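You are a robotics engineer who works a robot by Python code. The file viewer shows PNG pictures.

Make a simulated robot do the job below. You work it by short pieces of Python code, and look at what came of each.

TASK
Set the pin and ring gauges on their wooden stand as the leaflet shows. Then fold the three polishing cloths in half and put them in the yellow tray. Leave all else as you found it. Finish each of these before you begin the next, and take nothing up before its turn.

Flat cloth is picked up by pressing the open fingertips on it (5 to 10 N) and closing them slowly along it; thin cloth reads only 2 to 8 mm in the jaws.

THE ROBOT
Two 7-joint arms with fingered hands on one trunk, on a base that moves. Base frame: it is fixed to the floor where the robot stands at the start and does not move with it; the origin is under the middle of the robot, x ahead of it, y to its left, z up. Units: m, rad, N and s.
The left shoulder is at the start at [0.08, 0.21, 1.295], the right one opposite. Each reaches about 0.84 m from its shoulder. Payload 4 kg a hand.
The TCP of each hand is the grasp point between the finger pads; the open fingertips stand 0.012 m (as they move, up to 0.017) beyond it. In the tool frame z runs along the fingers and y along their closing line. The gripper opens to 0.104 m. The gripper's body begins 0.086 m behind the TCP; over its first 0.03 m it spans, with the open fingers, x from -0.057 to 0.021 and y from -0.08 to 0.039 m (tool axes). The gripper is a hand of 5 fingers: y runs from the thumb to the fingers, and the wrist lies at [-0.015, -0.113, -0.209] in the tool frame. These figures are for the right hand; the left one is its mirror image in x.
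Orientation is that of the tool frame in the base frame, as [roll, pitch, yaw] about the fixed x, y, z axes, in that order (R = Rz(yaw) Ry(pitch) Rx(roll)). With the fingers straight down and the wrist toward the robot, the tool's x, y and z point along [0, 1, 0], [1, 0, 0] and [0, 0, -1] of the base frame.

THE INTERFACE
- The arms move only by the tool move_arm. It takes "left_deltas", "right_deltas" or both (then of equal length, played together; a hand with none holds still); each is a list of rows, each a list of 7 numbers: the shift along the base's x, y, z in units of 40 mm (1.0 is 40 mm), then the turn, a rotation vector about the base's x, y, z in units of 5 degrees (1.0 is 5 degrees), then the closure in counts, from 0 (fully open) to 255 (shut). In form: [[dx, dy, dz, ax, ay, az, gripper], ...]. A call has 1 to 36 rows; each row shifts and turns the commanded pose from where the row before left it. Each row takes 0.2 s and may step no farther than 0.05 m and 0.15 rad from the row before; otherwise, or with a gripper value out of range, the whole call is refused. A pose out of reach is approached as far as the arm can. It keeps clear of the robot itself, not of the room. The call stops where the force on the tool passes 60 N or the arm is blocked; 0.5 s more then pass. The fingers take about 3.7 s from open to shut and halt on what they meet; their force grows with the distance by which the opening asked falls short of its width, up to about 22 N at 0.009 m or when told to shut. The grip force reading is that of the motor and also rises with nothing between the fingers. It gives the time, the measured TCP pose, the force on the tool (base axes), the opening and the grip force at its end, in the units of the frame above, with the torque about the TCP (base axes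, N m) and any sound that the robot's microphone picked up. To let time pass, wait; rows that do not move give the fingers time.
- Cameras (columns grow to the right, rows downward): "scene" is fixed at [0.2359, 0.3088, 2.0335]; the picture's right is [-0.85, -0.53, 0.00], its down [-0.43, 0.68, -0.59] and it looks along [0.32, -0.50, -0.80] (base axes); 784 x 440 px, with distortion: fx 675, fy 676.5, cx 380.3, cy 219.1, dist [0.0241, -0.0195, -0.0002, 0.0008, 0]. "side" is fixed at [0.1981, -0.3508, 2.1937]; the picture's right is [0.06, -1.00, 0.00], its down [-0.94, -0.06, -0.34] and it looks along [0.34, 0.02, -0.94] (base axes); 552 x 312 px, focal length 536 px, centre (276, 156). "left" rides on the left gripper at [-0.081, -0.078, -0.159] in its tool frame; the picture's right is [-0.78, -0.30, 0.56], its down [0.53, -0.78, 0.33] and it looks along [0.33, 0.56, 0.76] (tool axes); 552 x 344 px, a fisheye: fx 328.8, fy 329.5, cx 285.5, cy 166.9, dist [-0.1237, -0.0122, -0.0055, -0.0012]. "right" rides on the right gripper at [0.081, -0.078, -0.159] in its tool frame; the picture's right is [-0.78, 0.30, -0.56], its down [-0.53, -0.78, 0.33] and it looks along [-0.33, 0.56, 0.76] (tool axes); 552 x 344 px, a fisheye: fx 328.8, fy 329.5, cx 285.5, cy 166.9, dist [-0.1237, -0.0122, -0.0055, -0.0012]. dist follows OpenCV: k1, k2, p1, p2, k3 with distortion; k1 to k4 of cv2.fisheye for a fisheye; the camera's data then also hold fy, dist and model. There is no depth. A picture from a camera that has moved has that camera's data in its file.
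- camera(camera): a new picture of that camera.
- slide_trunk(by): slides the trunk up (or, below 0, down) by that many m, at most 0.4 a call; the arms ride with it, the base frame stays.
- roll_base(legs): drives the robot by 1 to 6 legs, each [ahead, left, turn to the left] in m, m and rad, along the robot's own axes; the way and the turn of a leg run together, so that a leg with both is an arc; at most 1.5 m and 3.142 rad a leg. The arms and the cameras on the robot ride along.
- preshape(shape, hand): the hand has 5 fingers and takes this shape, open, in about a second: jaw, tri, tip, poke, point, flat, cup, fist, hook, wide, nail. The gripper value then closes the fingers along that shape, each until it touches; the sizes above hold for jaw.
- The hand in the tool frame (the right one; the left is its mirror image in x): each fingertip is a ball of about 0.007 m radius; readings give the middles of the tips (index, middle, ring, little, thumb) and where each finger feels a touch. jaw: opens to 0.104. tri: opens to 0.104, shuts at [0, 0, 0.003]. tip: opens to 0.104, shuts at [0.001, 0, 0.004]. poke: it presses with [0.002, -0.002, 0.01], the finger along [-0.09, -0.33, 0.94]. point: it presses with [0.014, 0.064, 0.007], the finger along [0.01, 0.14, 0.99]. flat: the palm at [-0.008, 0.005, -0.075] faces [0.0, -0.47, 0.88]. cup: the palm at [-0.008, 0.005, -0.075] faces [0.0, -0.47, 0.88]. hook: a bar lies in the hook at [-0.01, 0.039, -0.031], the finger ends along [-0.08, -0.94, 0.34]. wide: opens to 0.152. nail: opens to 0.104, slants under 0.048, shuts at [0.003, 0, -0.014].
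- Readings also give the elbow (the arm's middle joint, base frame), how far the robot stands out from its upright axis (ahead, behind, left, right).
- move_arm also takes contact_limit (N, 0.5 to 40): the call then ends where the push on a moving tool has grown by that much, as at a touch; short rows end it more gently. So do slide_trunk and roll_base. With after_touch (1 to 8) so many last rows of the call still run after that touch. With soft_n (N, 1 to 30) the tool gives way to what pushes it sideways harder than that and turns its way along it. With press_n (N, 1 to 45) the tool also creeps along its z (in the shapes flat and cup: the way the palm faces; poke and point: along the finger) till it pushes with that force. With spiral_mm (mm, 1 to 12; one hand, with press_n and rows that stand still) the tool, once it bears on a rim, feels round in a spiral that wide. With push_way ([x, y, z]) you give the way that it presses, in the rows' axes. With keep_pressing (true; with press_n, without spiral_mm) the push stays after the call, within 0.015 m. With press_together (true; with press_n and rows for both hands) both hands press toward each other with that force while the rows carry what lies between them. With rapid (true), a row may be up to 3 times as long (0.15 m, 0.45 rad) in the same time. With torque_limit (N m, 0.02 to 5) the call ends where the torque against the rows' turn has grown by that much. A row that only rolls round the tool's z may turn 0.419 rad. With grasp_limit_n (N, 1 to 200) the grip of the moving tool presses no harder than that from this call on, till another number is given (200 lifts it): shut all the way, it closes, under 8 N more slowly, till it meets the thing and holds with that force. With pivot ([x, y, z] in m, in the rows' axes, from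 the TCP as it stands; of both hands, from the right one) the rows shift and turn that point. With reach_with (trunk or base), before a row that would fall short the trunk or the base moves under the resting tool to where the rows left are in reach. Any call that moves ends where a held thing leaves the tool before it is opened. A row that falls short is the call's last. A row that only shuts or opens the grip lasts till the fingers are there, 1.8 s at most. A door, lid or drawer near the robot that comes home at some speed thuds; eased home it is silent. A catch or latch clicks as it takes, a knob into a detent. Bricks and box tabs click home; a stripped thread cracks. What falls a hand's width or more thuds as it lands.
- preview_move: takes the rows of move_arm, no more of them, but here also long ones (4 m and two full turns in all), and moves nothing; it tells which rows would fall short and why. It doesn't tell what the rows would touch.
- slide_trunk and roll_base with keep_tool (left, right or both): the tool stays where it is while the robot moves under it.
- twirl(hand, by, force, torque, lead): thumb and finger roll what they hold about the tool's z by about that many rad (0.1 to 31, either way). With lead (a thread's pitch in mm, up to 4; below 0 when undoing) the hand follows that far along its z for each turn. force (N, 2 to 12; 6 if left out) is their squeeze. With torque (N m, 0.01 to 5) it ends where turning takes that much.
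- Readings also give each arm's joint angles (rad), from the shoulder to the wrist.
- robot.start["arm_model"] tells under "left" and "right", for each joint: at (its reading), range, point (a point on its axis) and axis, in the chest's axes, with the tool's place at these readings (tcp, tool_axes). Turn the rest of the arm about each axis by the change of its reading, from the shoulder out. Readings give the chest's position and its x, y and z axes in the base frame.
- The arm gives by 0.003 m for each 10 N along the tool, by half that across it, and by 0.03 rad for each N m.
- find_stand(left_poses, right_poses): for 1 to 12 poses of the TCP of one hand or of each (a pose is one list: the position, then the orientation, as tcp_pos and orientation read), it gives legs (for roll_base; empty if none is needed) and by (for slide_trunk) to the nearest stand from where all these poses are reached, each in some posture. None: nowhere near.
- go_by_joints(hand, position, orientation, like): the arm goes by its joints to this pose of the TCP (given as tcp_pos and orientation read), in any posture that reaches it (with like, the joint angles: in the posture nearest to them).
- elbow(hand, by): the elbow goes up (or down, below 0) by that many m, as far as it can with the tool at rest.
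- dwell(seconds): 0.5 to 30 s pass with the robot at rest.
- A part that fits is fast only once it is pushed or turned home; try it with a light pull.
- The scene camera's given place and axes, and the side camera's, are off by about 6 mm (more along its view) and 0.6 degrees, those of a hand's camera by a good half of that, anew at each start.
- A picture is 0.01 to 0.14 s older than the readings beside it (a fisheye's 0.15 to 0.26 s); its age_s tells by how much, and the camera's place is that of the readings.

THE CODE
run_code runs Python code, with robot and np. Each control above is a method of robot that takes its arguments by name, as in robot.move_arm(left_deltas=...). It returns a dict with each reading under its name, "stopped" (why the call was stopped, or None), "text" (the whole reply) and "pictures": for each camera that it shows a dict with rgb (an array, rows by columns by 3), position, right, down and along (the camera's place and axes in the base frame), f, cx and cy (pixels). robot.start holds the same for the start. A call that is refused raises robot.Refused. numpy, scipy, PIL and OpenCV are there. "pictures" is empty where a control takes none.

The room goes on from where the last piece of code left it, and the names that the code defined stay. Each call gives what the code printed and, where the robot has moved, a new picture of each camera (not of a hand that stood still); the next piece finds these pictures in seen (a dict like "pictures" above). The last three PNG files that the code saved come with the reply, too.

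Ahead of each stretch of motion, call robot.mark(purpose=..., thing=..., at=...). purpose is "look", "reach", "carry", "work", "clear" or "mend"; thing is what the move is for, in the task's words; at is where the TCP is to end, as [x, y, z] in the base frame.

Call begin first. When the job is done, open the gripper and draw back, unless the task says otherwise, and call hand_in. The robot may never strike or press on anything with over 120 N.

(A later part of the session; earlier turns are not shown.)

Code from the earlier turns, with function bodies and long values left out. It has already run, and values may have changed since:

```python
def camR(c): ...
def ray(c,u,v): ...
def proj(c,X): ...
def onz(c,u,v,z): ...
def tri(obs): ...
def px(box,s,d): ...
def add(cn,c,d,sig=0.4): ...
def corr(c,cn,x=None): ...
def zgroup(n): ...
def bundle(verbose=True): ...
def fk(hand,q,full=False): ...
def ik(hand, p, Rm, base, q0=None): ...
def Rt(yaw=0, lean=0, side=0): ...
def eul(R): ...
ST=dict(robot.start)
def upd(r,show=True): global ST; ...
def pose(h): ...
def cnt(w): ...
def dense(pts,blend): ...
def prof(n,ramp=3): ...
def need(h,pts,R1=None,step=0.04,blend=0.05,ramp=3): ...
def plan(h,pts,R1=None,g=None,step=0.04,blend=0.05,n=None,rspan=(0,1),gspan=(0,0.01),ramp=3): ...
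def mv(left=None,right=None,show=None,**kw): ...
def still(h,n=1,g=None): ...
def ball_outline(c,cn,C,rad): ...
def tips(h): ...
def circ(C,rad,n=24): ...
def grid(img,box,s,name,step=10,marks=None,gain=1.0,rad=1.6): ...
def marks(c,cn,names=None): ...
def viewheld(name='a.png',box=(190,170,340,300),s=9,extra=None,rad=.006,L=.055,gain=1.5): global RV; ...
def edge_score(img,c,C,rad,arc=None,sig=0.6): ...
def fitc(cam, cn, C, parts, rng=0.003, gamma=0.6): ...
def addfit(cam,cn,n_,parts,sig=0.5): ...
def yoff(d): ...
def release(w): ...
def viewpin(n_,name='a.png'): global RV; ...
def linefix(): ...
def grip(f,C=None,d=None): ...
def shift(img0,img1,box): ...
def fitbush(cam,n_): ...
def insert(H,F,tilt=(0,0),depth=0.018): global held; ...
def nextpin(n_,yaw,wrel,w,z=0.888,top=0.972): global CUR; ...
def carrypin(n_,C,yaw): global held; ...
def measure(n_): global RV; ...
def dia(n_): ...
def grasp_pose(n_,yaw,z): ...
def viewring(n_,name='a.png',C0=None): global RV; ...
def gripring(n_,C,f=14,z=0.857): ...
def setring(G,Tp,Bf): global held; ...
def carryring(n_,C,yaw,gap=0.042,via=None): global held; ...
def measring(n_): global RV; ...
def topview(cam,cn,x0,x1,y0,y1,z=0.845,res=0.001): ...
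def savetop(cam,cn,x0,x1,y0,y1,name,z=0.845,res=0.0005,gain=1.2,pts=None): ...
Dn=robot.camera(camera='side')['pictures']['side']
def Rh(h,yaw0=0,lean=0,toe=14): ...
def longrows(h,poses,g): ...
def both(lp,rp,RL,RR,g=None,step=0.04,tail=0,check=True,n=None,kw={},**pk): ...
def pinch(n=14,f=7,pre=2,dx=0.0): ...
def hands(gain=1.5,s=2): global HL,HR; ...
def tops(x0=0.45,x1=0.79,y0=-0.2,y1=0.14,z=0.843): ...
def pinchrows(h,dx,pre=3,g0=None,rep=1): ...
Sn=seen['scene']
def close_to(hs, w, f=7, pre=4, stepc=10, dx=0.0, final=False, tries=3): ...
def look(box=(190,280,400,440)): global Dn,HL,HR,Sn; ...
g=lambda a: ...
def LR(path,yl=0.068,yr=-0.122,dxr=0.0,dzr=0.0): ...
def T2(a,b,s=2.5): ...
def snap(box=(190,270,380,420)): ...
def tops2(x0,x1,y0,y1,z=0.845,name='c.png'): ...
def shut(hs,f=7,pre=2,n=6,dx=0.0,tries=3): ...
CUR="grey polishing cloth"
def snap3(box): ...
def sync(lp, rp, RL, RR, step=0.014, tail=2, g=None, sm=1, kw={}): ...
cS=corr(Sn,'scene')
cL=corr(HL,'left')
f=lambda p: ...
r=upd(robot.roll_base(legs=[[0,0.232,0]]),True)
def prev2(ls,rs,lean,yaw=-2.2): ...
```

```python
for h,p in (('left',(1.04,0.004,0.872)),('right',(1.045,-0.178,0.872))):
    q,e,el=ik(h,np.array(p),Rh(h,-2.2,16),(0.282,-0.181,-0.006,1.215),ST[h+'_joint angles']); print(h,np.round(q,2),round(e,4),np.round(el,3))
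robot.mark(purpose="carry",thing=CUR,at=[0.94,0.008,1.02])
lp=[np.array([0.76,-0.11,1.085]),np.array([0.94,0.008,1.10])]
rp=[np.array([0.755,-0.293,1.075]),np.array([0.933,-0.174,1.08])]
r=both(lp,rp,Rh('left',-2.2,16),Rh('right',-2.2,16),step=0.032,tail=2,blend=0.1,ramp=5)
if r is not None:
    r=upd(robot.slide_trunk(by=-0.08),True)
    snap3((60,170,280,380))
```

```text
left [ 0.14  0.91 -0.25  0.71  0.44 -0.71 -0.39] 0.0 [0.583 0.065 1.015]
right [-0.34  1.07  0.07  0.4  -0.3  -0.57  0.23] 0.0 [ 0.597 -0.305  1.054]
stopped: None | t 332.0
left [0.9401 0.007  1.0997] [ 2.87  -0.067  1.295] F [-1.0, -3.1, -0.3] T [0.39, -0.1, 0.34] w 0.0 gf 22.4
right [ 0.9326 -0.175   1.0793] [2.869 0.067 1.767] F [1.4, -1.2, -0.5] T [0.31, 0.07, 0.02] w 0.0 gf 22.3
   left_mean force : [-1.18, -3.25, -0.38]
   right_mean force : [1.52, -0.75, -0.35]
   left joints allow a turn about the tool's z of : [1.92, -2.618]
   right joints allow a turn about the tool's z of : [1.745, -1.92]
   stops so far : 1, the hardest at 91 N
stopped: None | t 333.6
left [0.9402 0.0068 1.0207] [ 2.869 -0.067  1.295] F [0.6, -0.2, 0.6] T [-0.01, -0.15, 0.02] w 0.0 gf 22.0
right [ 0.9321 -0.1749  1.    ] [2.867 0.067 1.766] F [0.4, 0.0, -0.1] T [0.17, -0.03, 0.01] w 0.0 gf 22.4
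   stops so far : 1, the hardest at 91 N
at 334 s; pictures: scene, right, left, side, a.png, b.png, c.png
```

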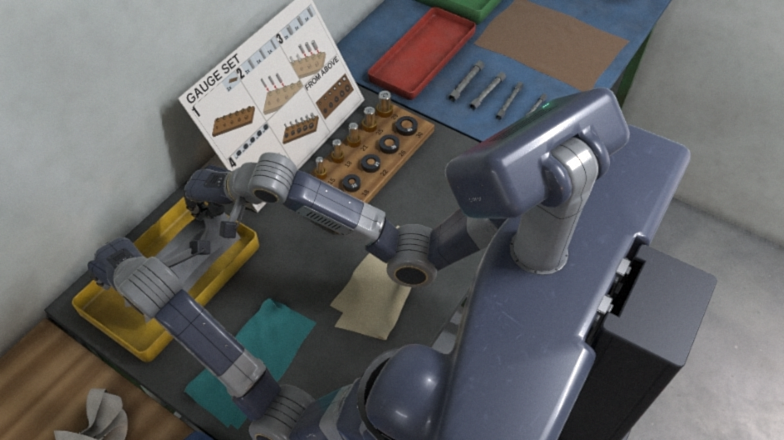

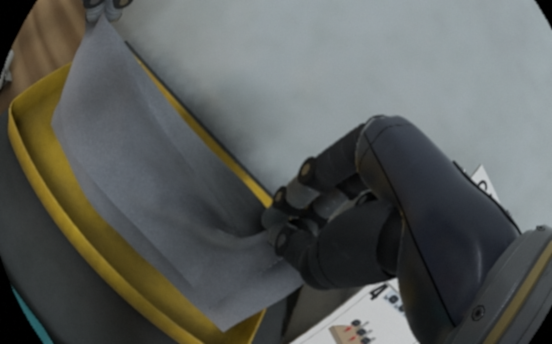

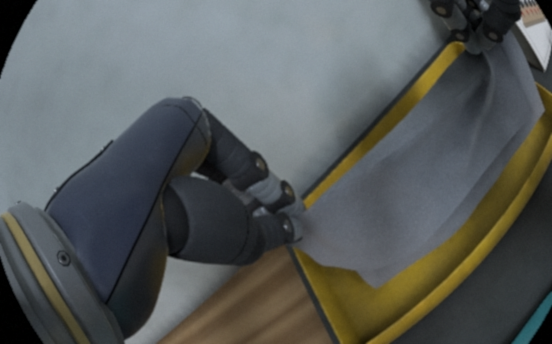

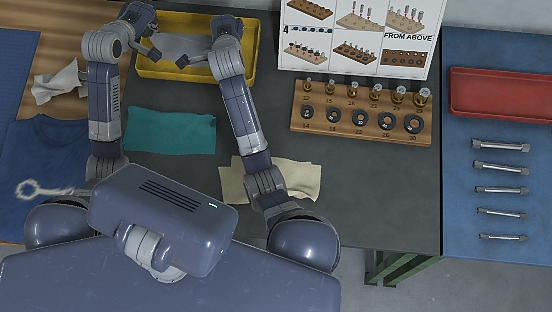

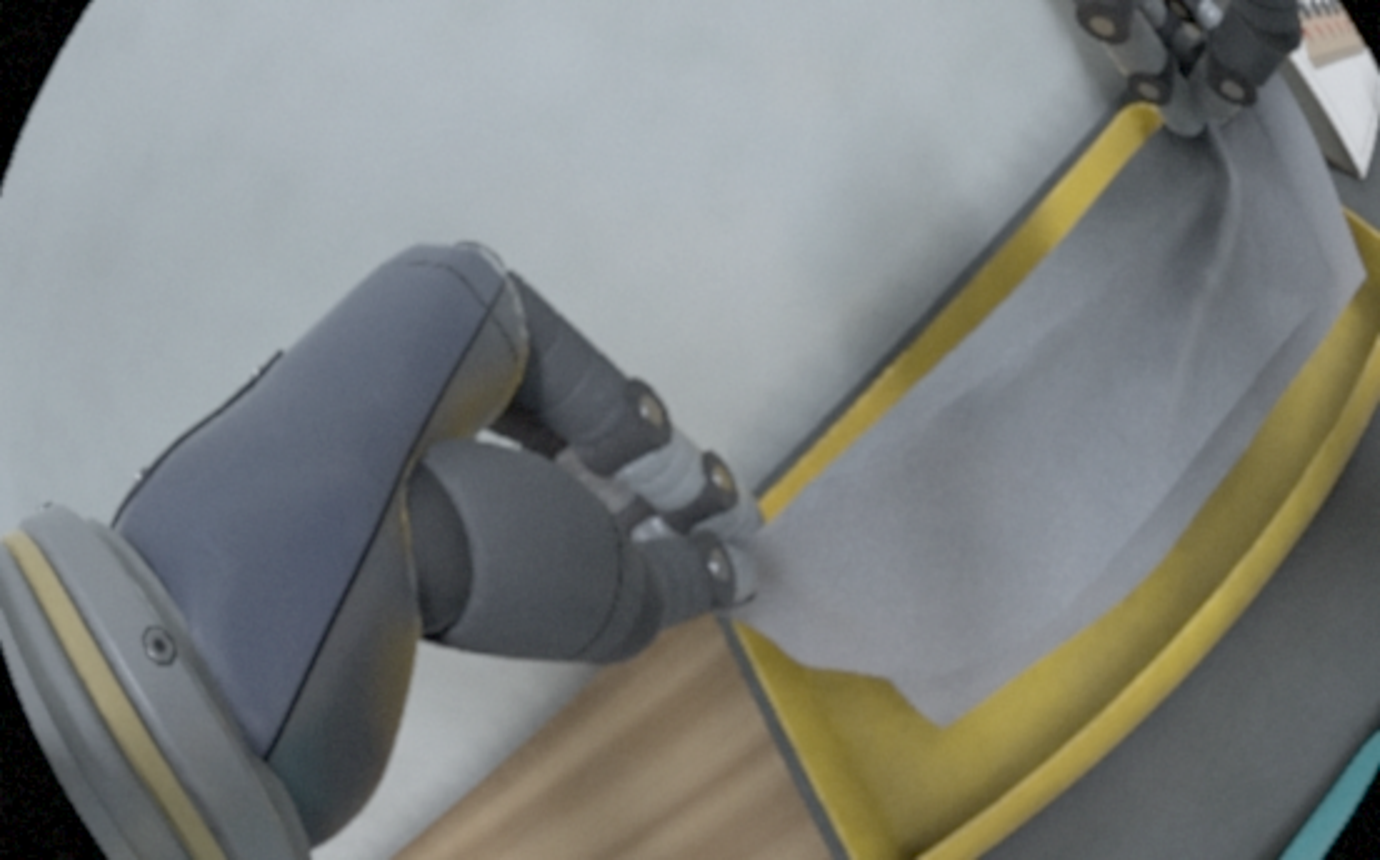

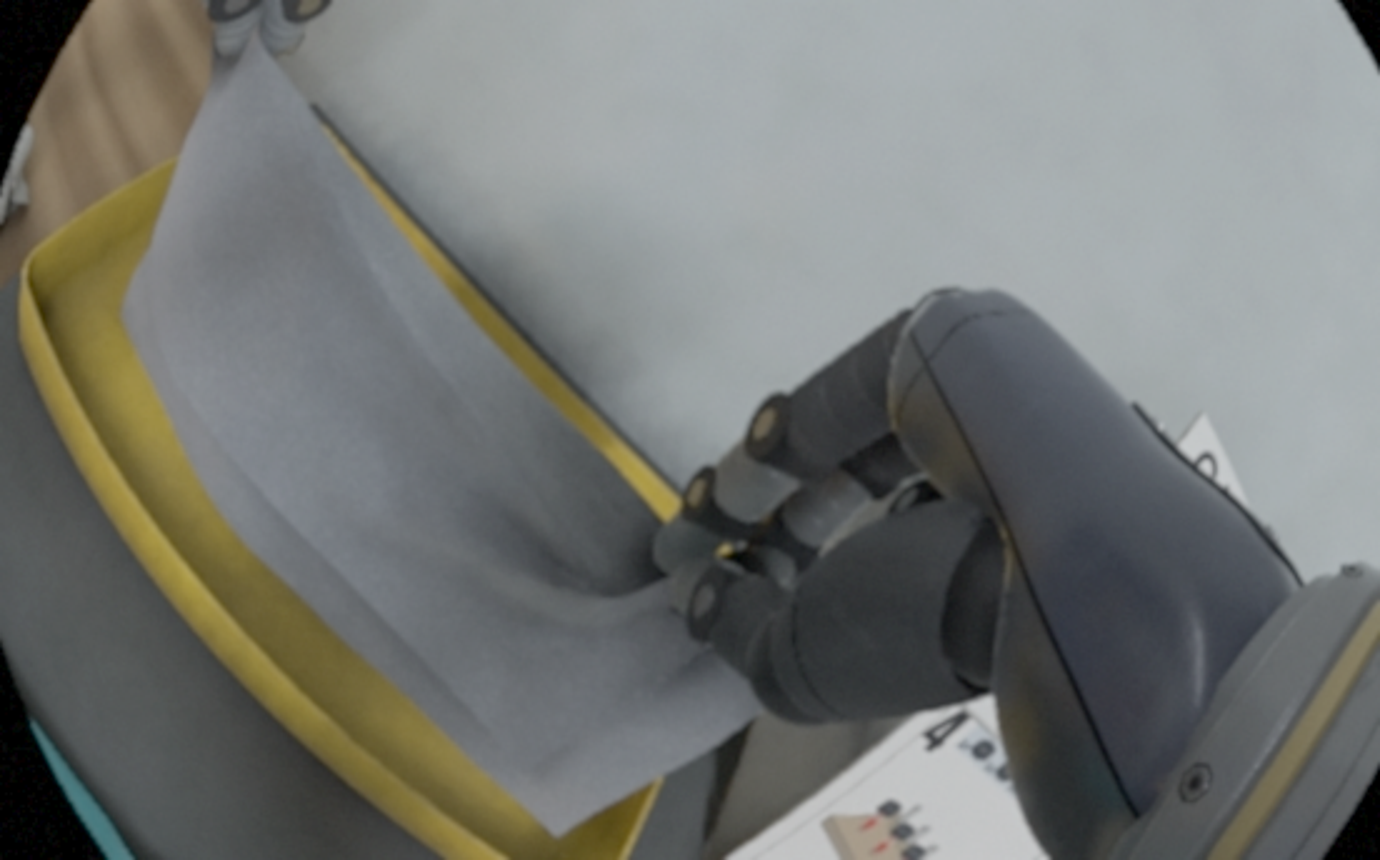

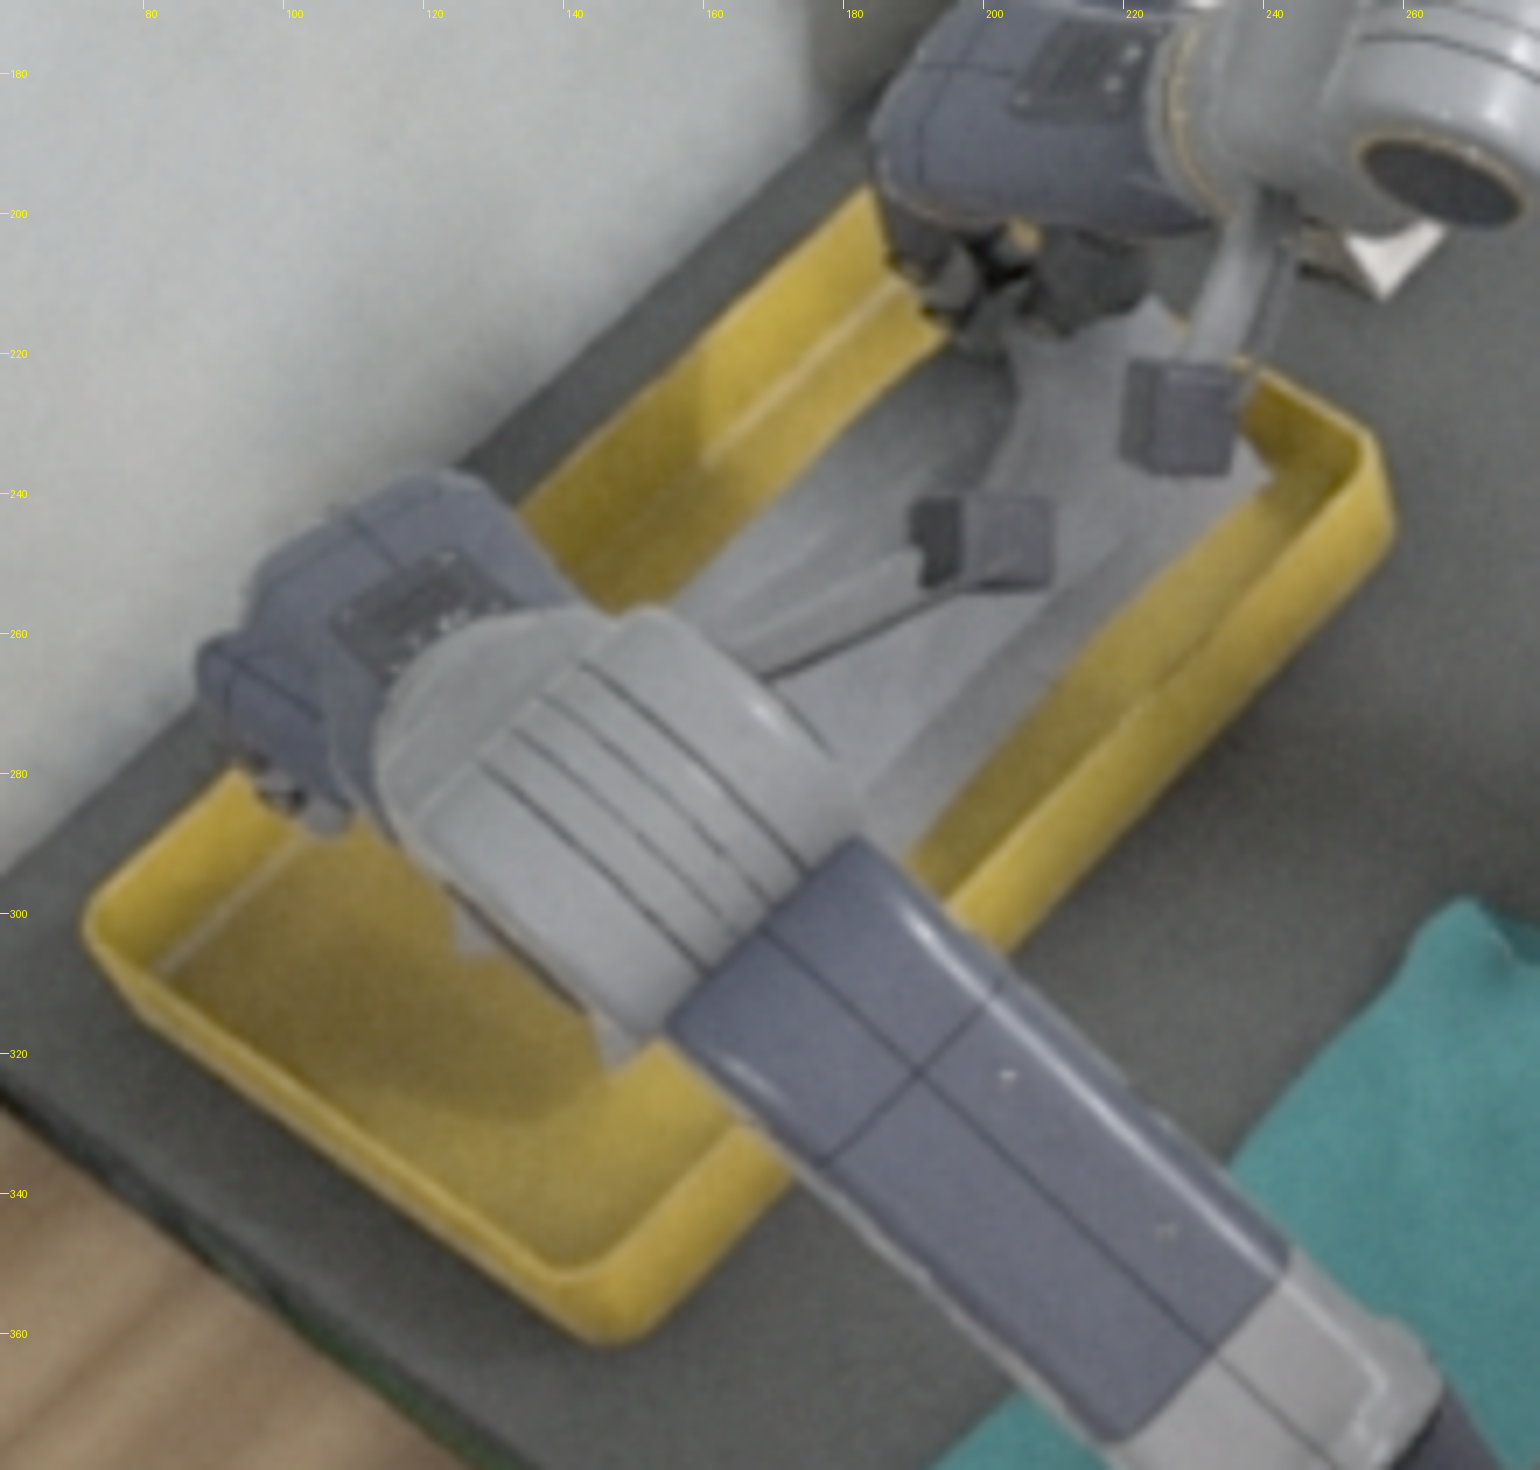

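```python
cS=corr(Sn,'scene'); cL=corr(HL,'left'); cR=corr(HR,'right')
print('NL',tri([(cL,*f((805,665))),(cS,126,306)]))
print('FL',T2((944,728),(122,312)))
print('FR',T2((1367,273),(560,835)))
print('NR?',T2((1318,308),(520,765)))
print('Fmid',T2((1130,600),(255,552)))
grid(HR['rgb'],(100,170,330,344),6,'a.png',gain=1.8,step=10)
grid(HL['rgb'],(420,0,552,220),6,'b.png',gain=1.8,step=10)
```

```text
NL (array([0.9551, 0.0349, 0.9433]), array([0.13, 0.03]))
FL (array([0.9369, 0.0274, 0.876 ]), array([0.16, 0.12]))
FR (array([ 0.8994, -0.2187,  0.893 ]), array([0.5 , 0.53]))
NR? (array([ 0.9302, -0.2066,  0.8609]), array([0.23, 0.22]))
Fmid (array([ 1.0013, -0.0626,  0.693 ]), array([0.97, 0.94]))
at 334 s; pictures: a.png, b.png
```

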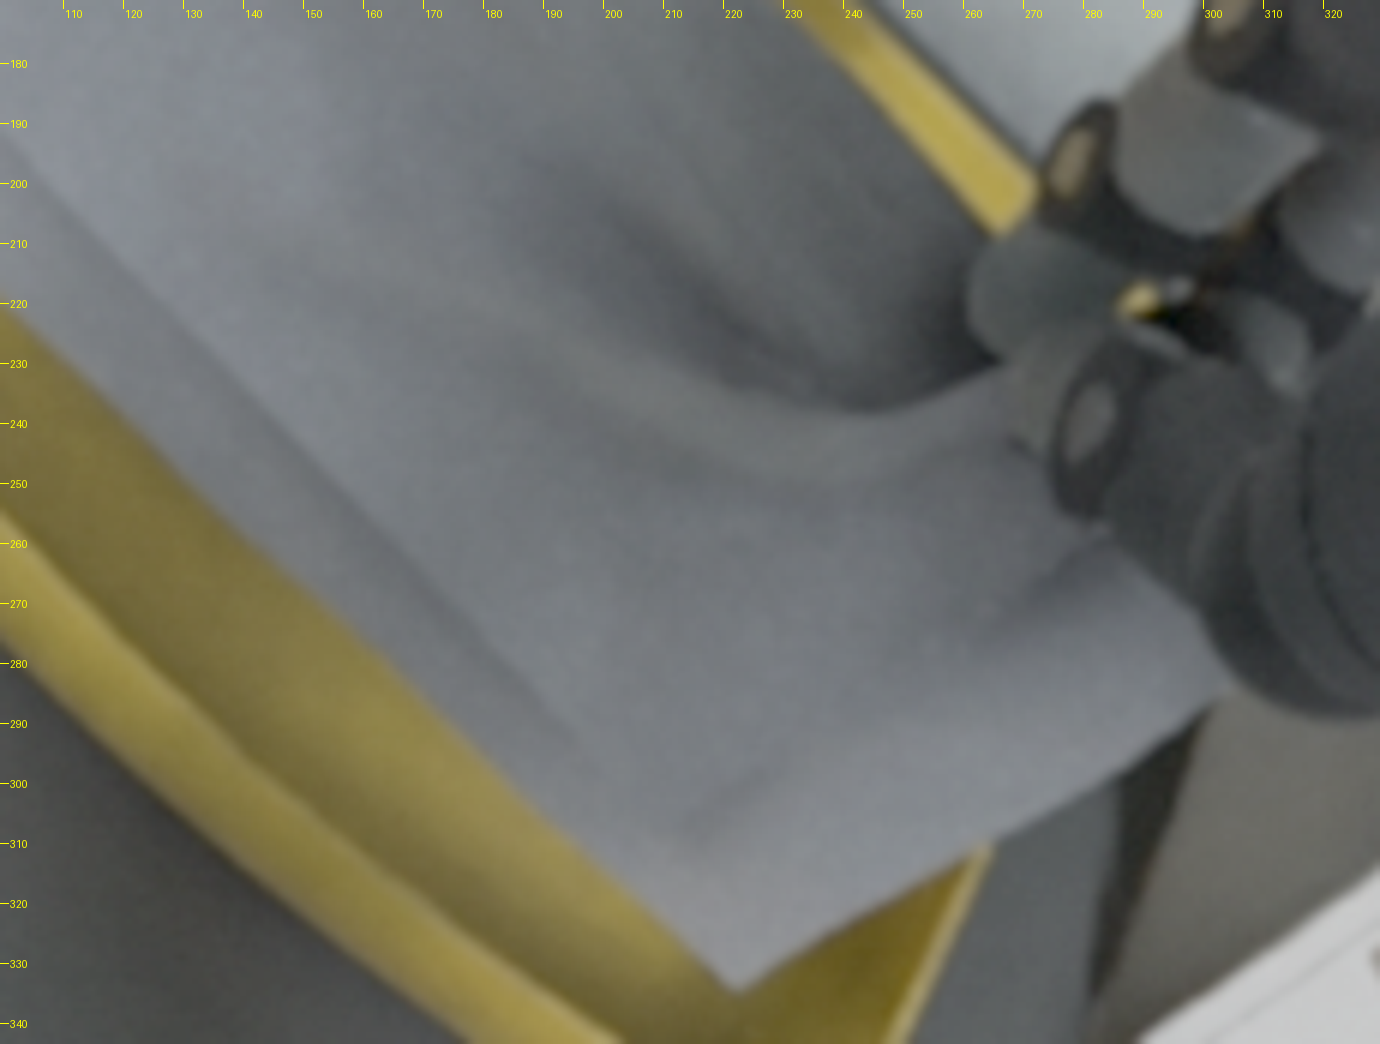

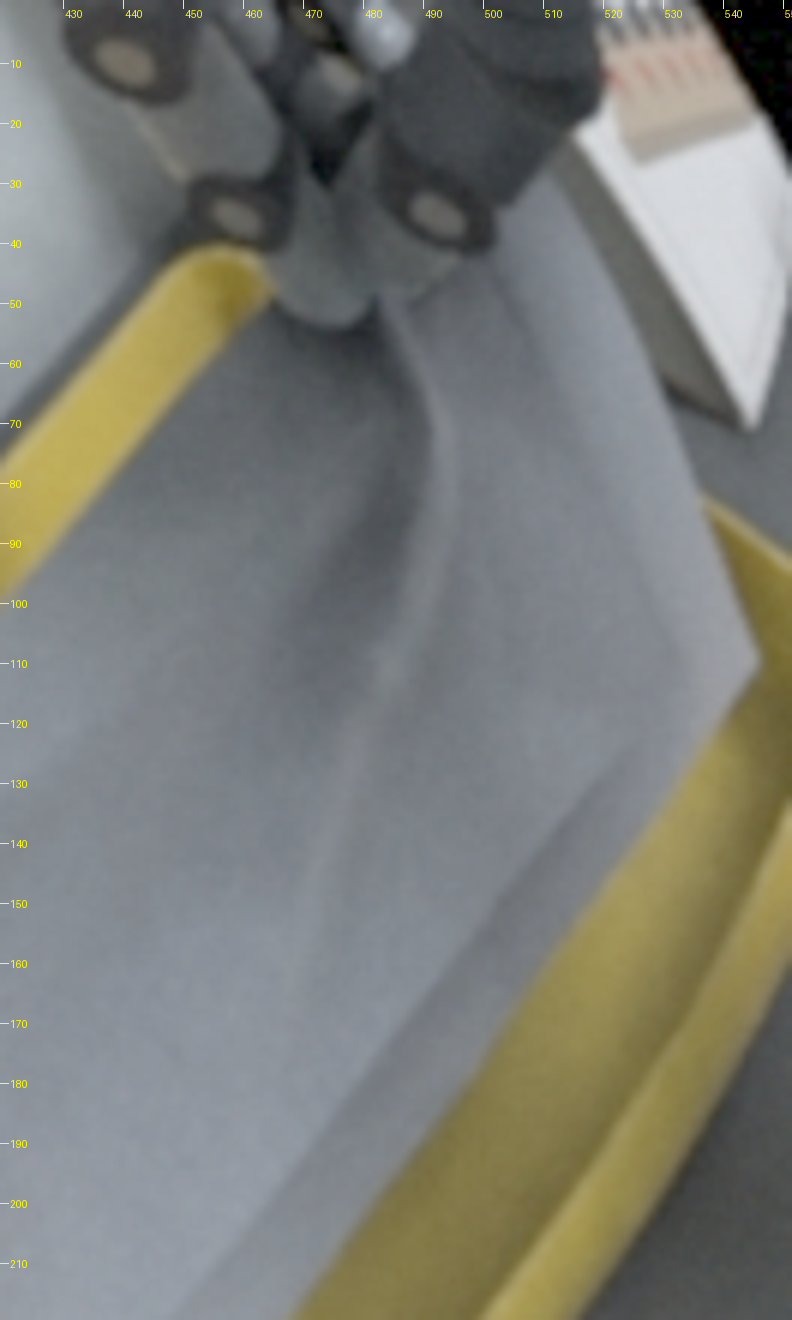

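```python
robot.mark(purpose="carry",thing=CUR,at=[0.957,0.006,0.942])
lp=[np.array(p) for p in [(0.925,0.008,1.004),(0.946,0.008,0.978),(0.957,0.006,0.942)]]
rp=[np.array(p) for p in [(0.934,-0.173,0.988),(0.941,-0.173,0.974),(0.950,-0.174,0.958)]]
r=sync(lp,rp,None,None,step=0.012,tail=3)
def snapT(z=0.852):
    snap((60,180,280,380)); tops2(0.86,1.11,-0.28,0.10,z=z)
snapT()
```

```text
stopped: None | t 336.8
left [0.9567 0.0062 0.9406] [ 2.87  -0.067  1.295] F [-0.5, -1.2, 0.4] T [0.05, 0.02, 0.23] w 0.0 gf 22.3
right [ 0.9504 -0.1738  0.9573] [2.869 0.067 1.767] F [-0.7, -1.6, 1.1] T [0.26, 0.12, 0.21] w 0.0 gf 22.0
   left_mean force : [-0.4, -1.27, 0.54]
   right_mean force : [-0.59, -1.58, 1.08]
   left joints allow a turn about the tool's z of : [1.571, -2.443]
   right joints allow a turn about the tool's z of : [1.571, -1.745]
   stops so far : 1, the hardest at 91 N
at 337 s; pictures: scene, right, left, side, a.png, b.png, c.png
```

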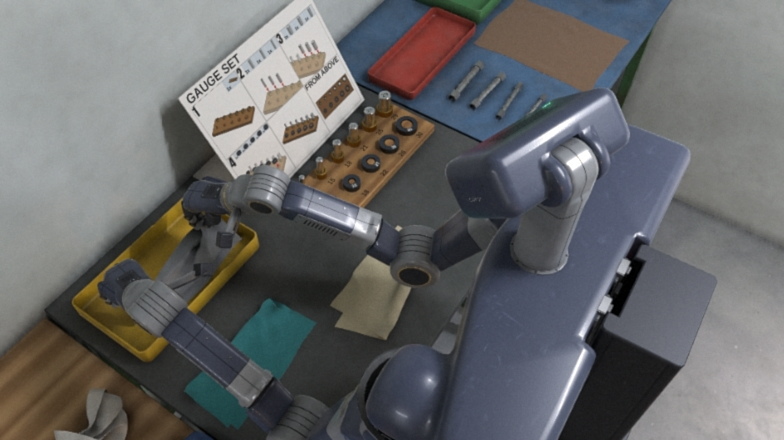

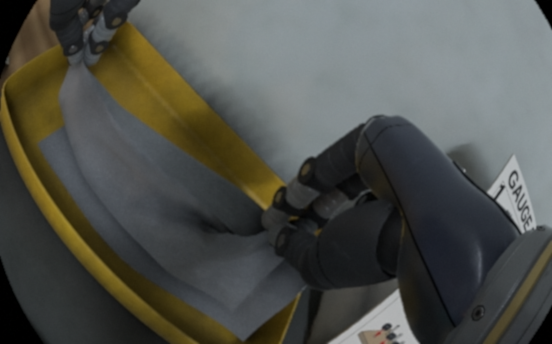

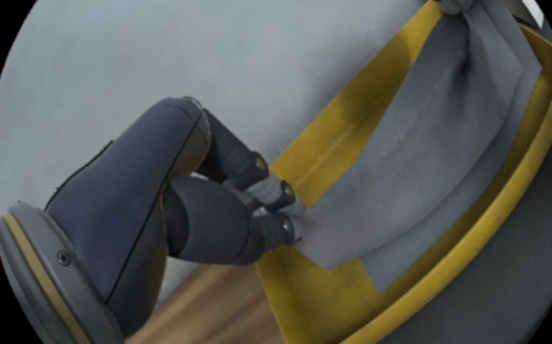

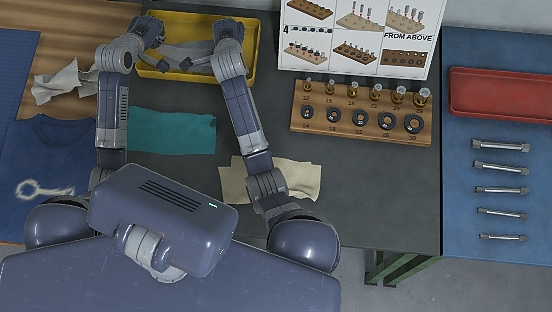

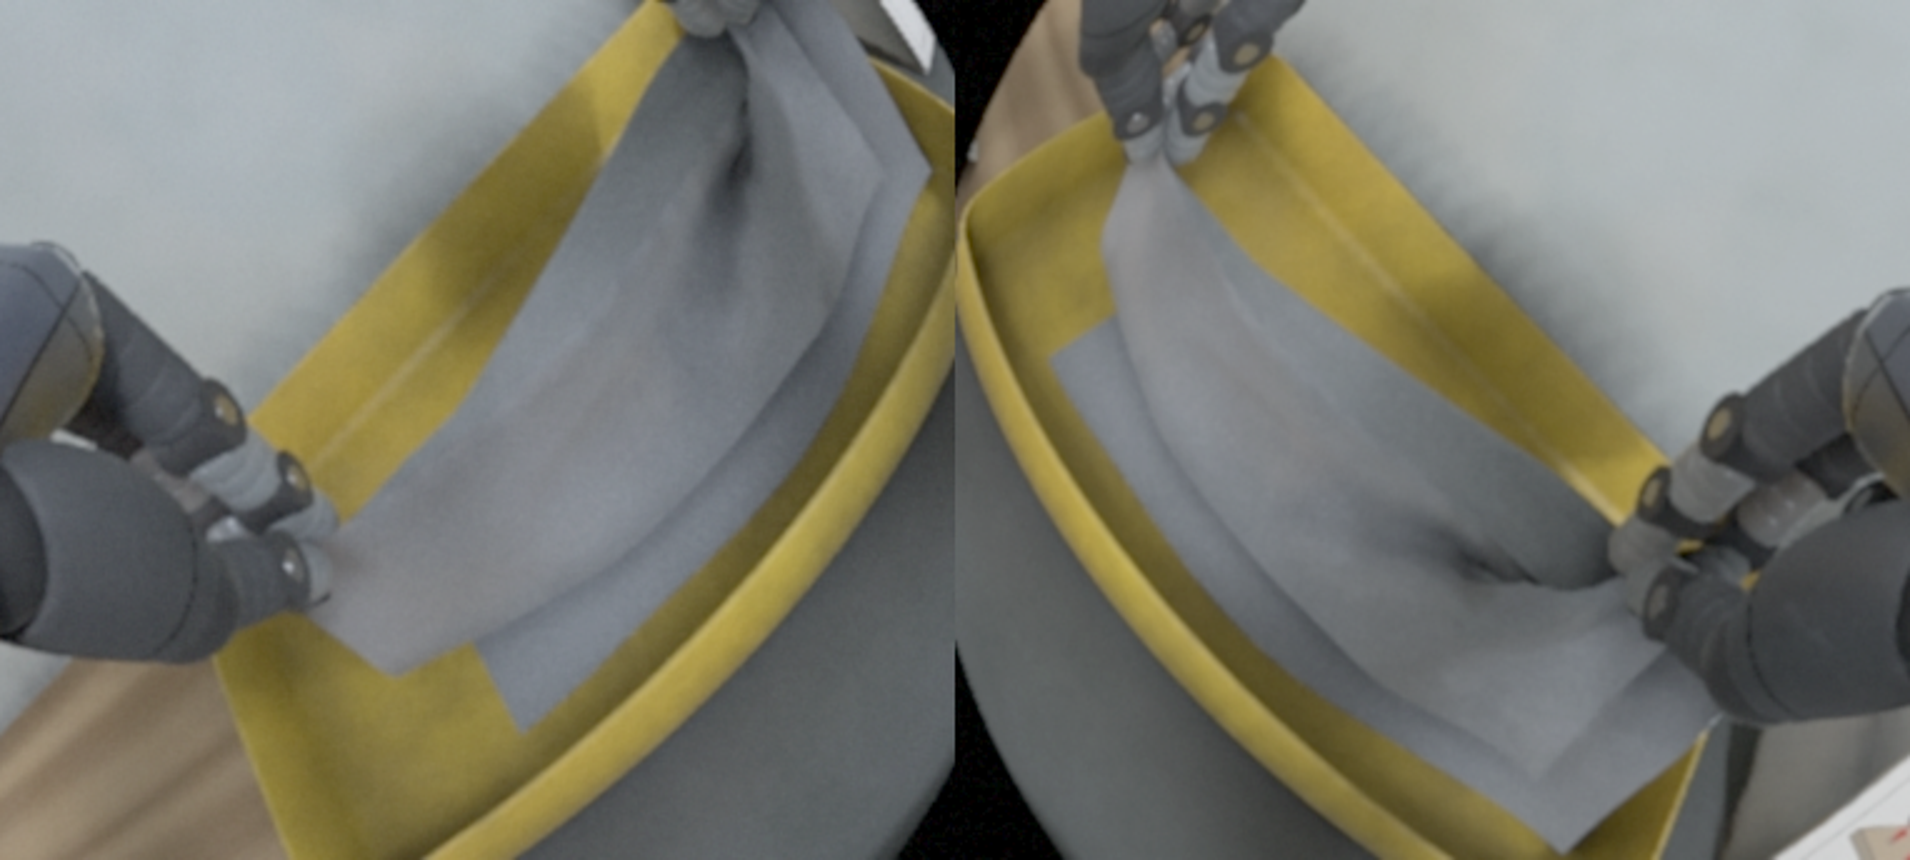

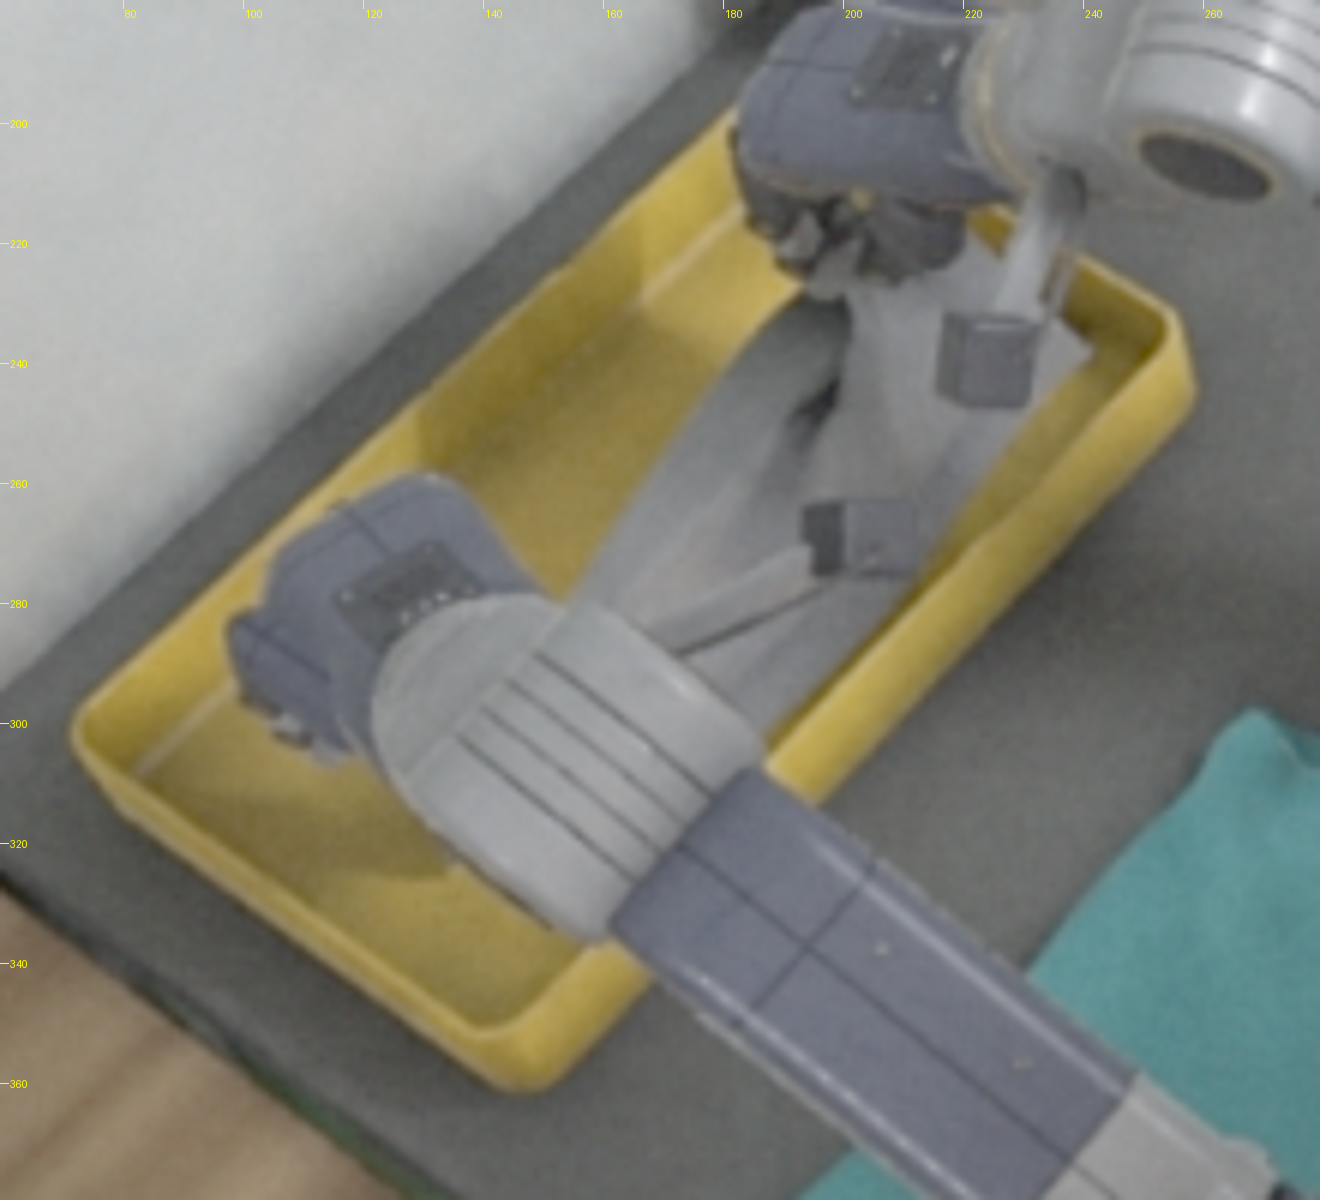

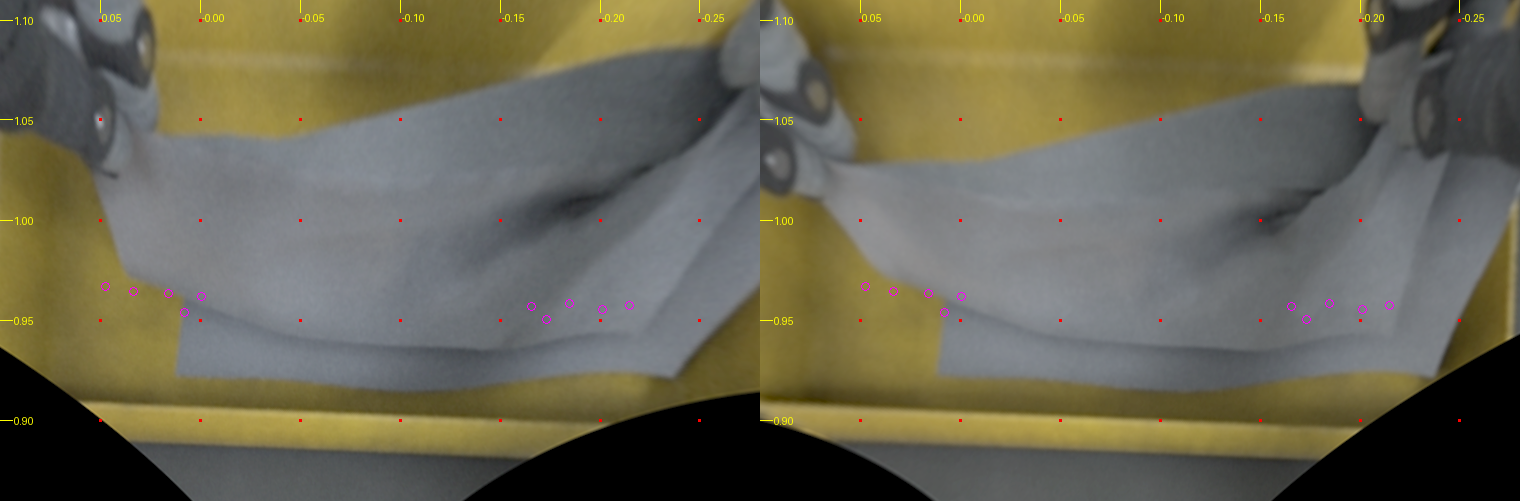

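```python
robot.mark(purpose="carry",thing=CUR,at=[1.028,-0.004,0.882])
lp=[np.array(p) for p in [(0.922,-0.014,0.947),(0.930,-0.014,0.932),(0.985,-0.008,0.905),(1.028,-0.004,0.882)]]
rp=[np.array(p) for p in [(0.934,-0.192,0.972),(0.941,-0.191,0.958),(0.997,-0.186,0.915),(1.040,-0.182,0.884)]]
r=sync(lp,rp,None,None,step=0.012,tail=3)
snapT()
```

```text
stopped: None | t 341.3
left [ 1.0281 -0.0043  0.882 ] [ 2.87  -0.067  1.295] F [-0.4, -2.2, -0.2] T [0.35, -0.23, 0.16] w 0.0 gf 22.0
right [ 1.0403 -0.1818  0.8839] [2.869 0.067 1.768] F [0.2, 0.7, 0.8] T [0.0, 0.11, -0.05] w 0.0 gf 21.6
   left_mean force : [-0.39, -2.19, -0.11]
   right_mean force : [-0.25, 0.78, 0.93]
   left joints allow a turn about the tool's z of : [0.873, -1.571]
   right joints allow a turn about the tool's z of : [0.698, -0.698]
   stops so far : 1, the hardest at 91 N
at 341 s; pictures: scene, right, left, side, a.png, b.png, c.png
```

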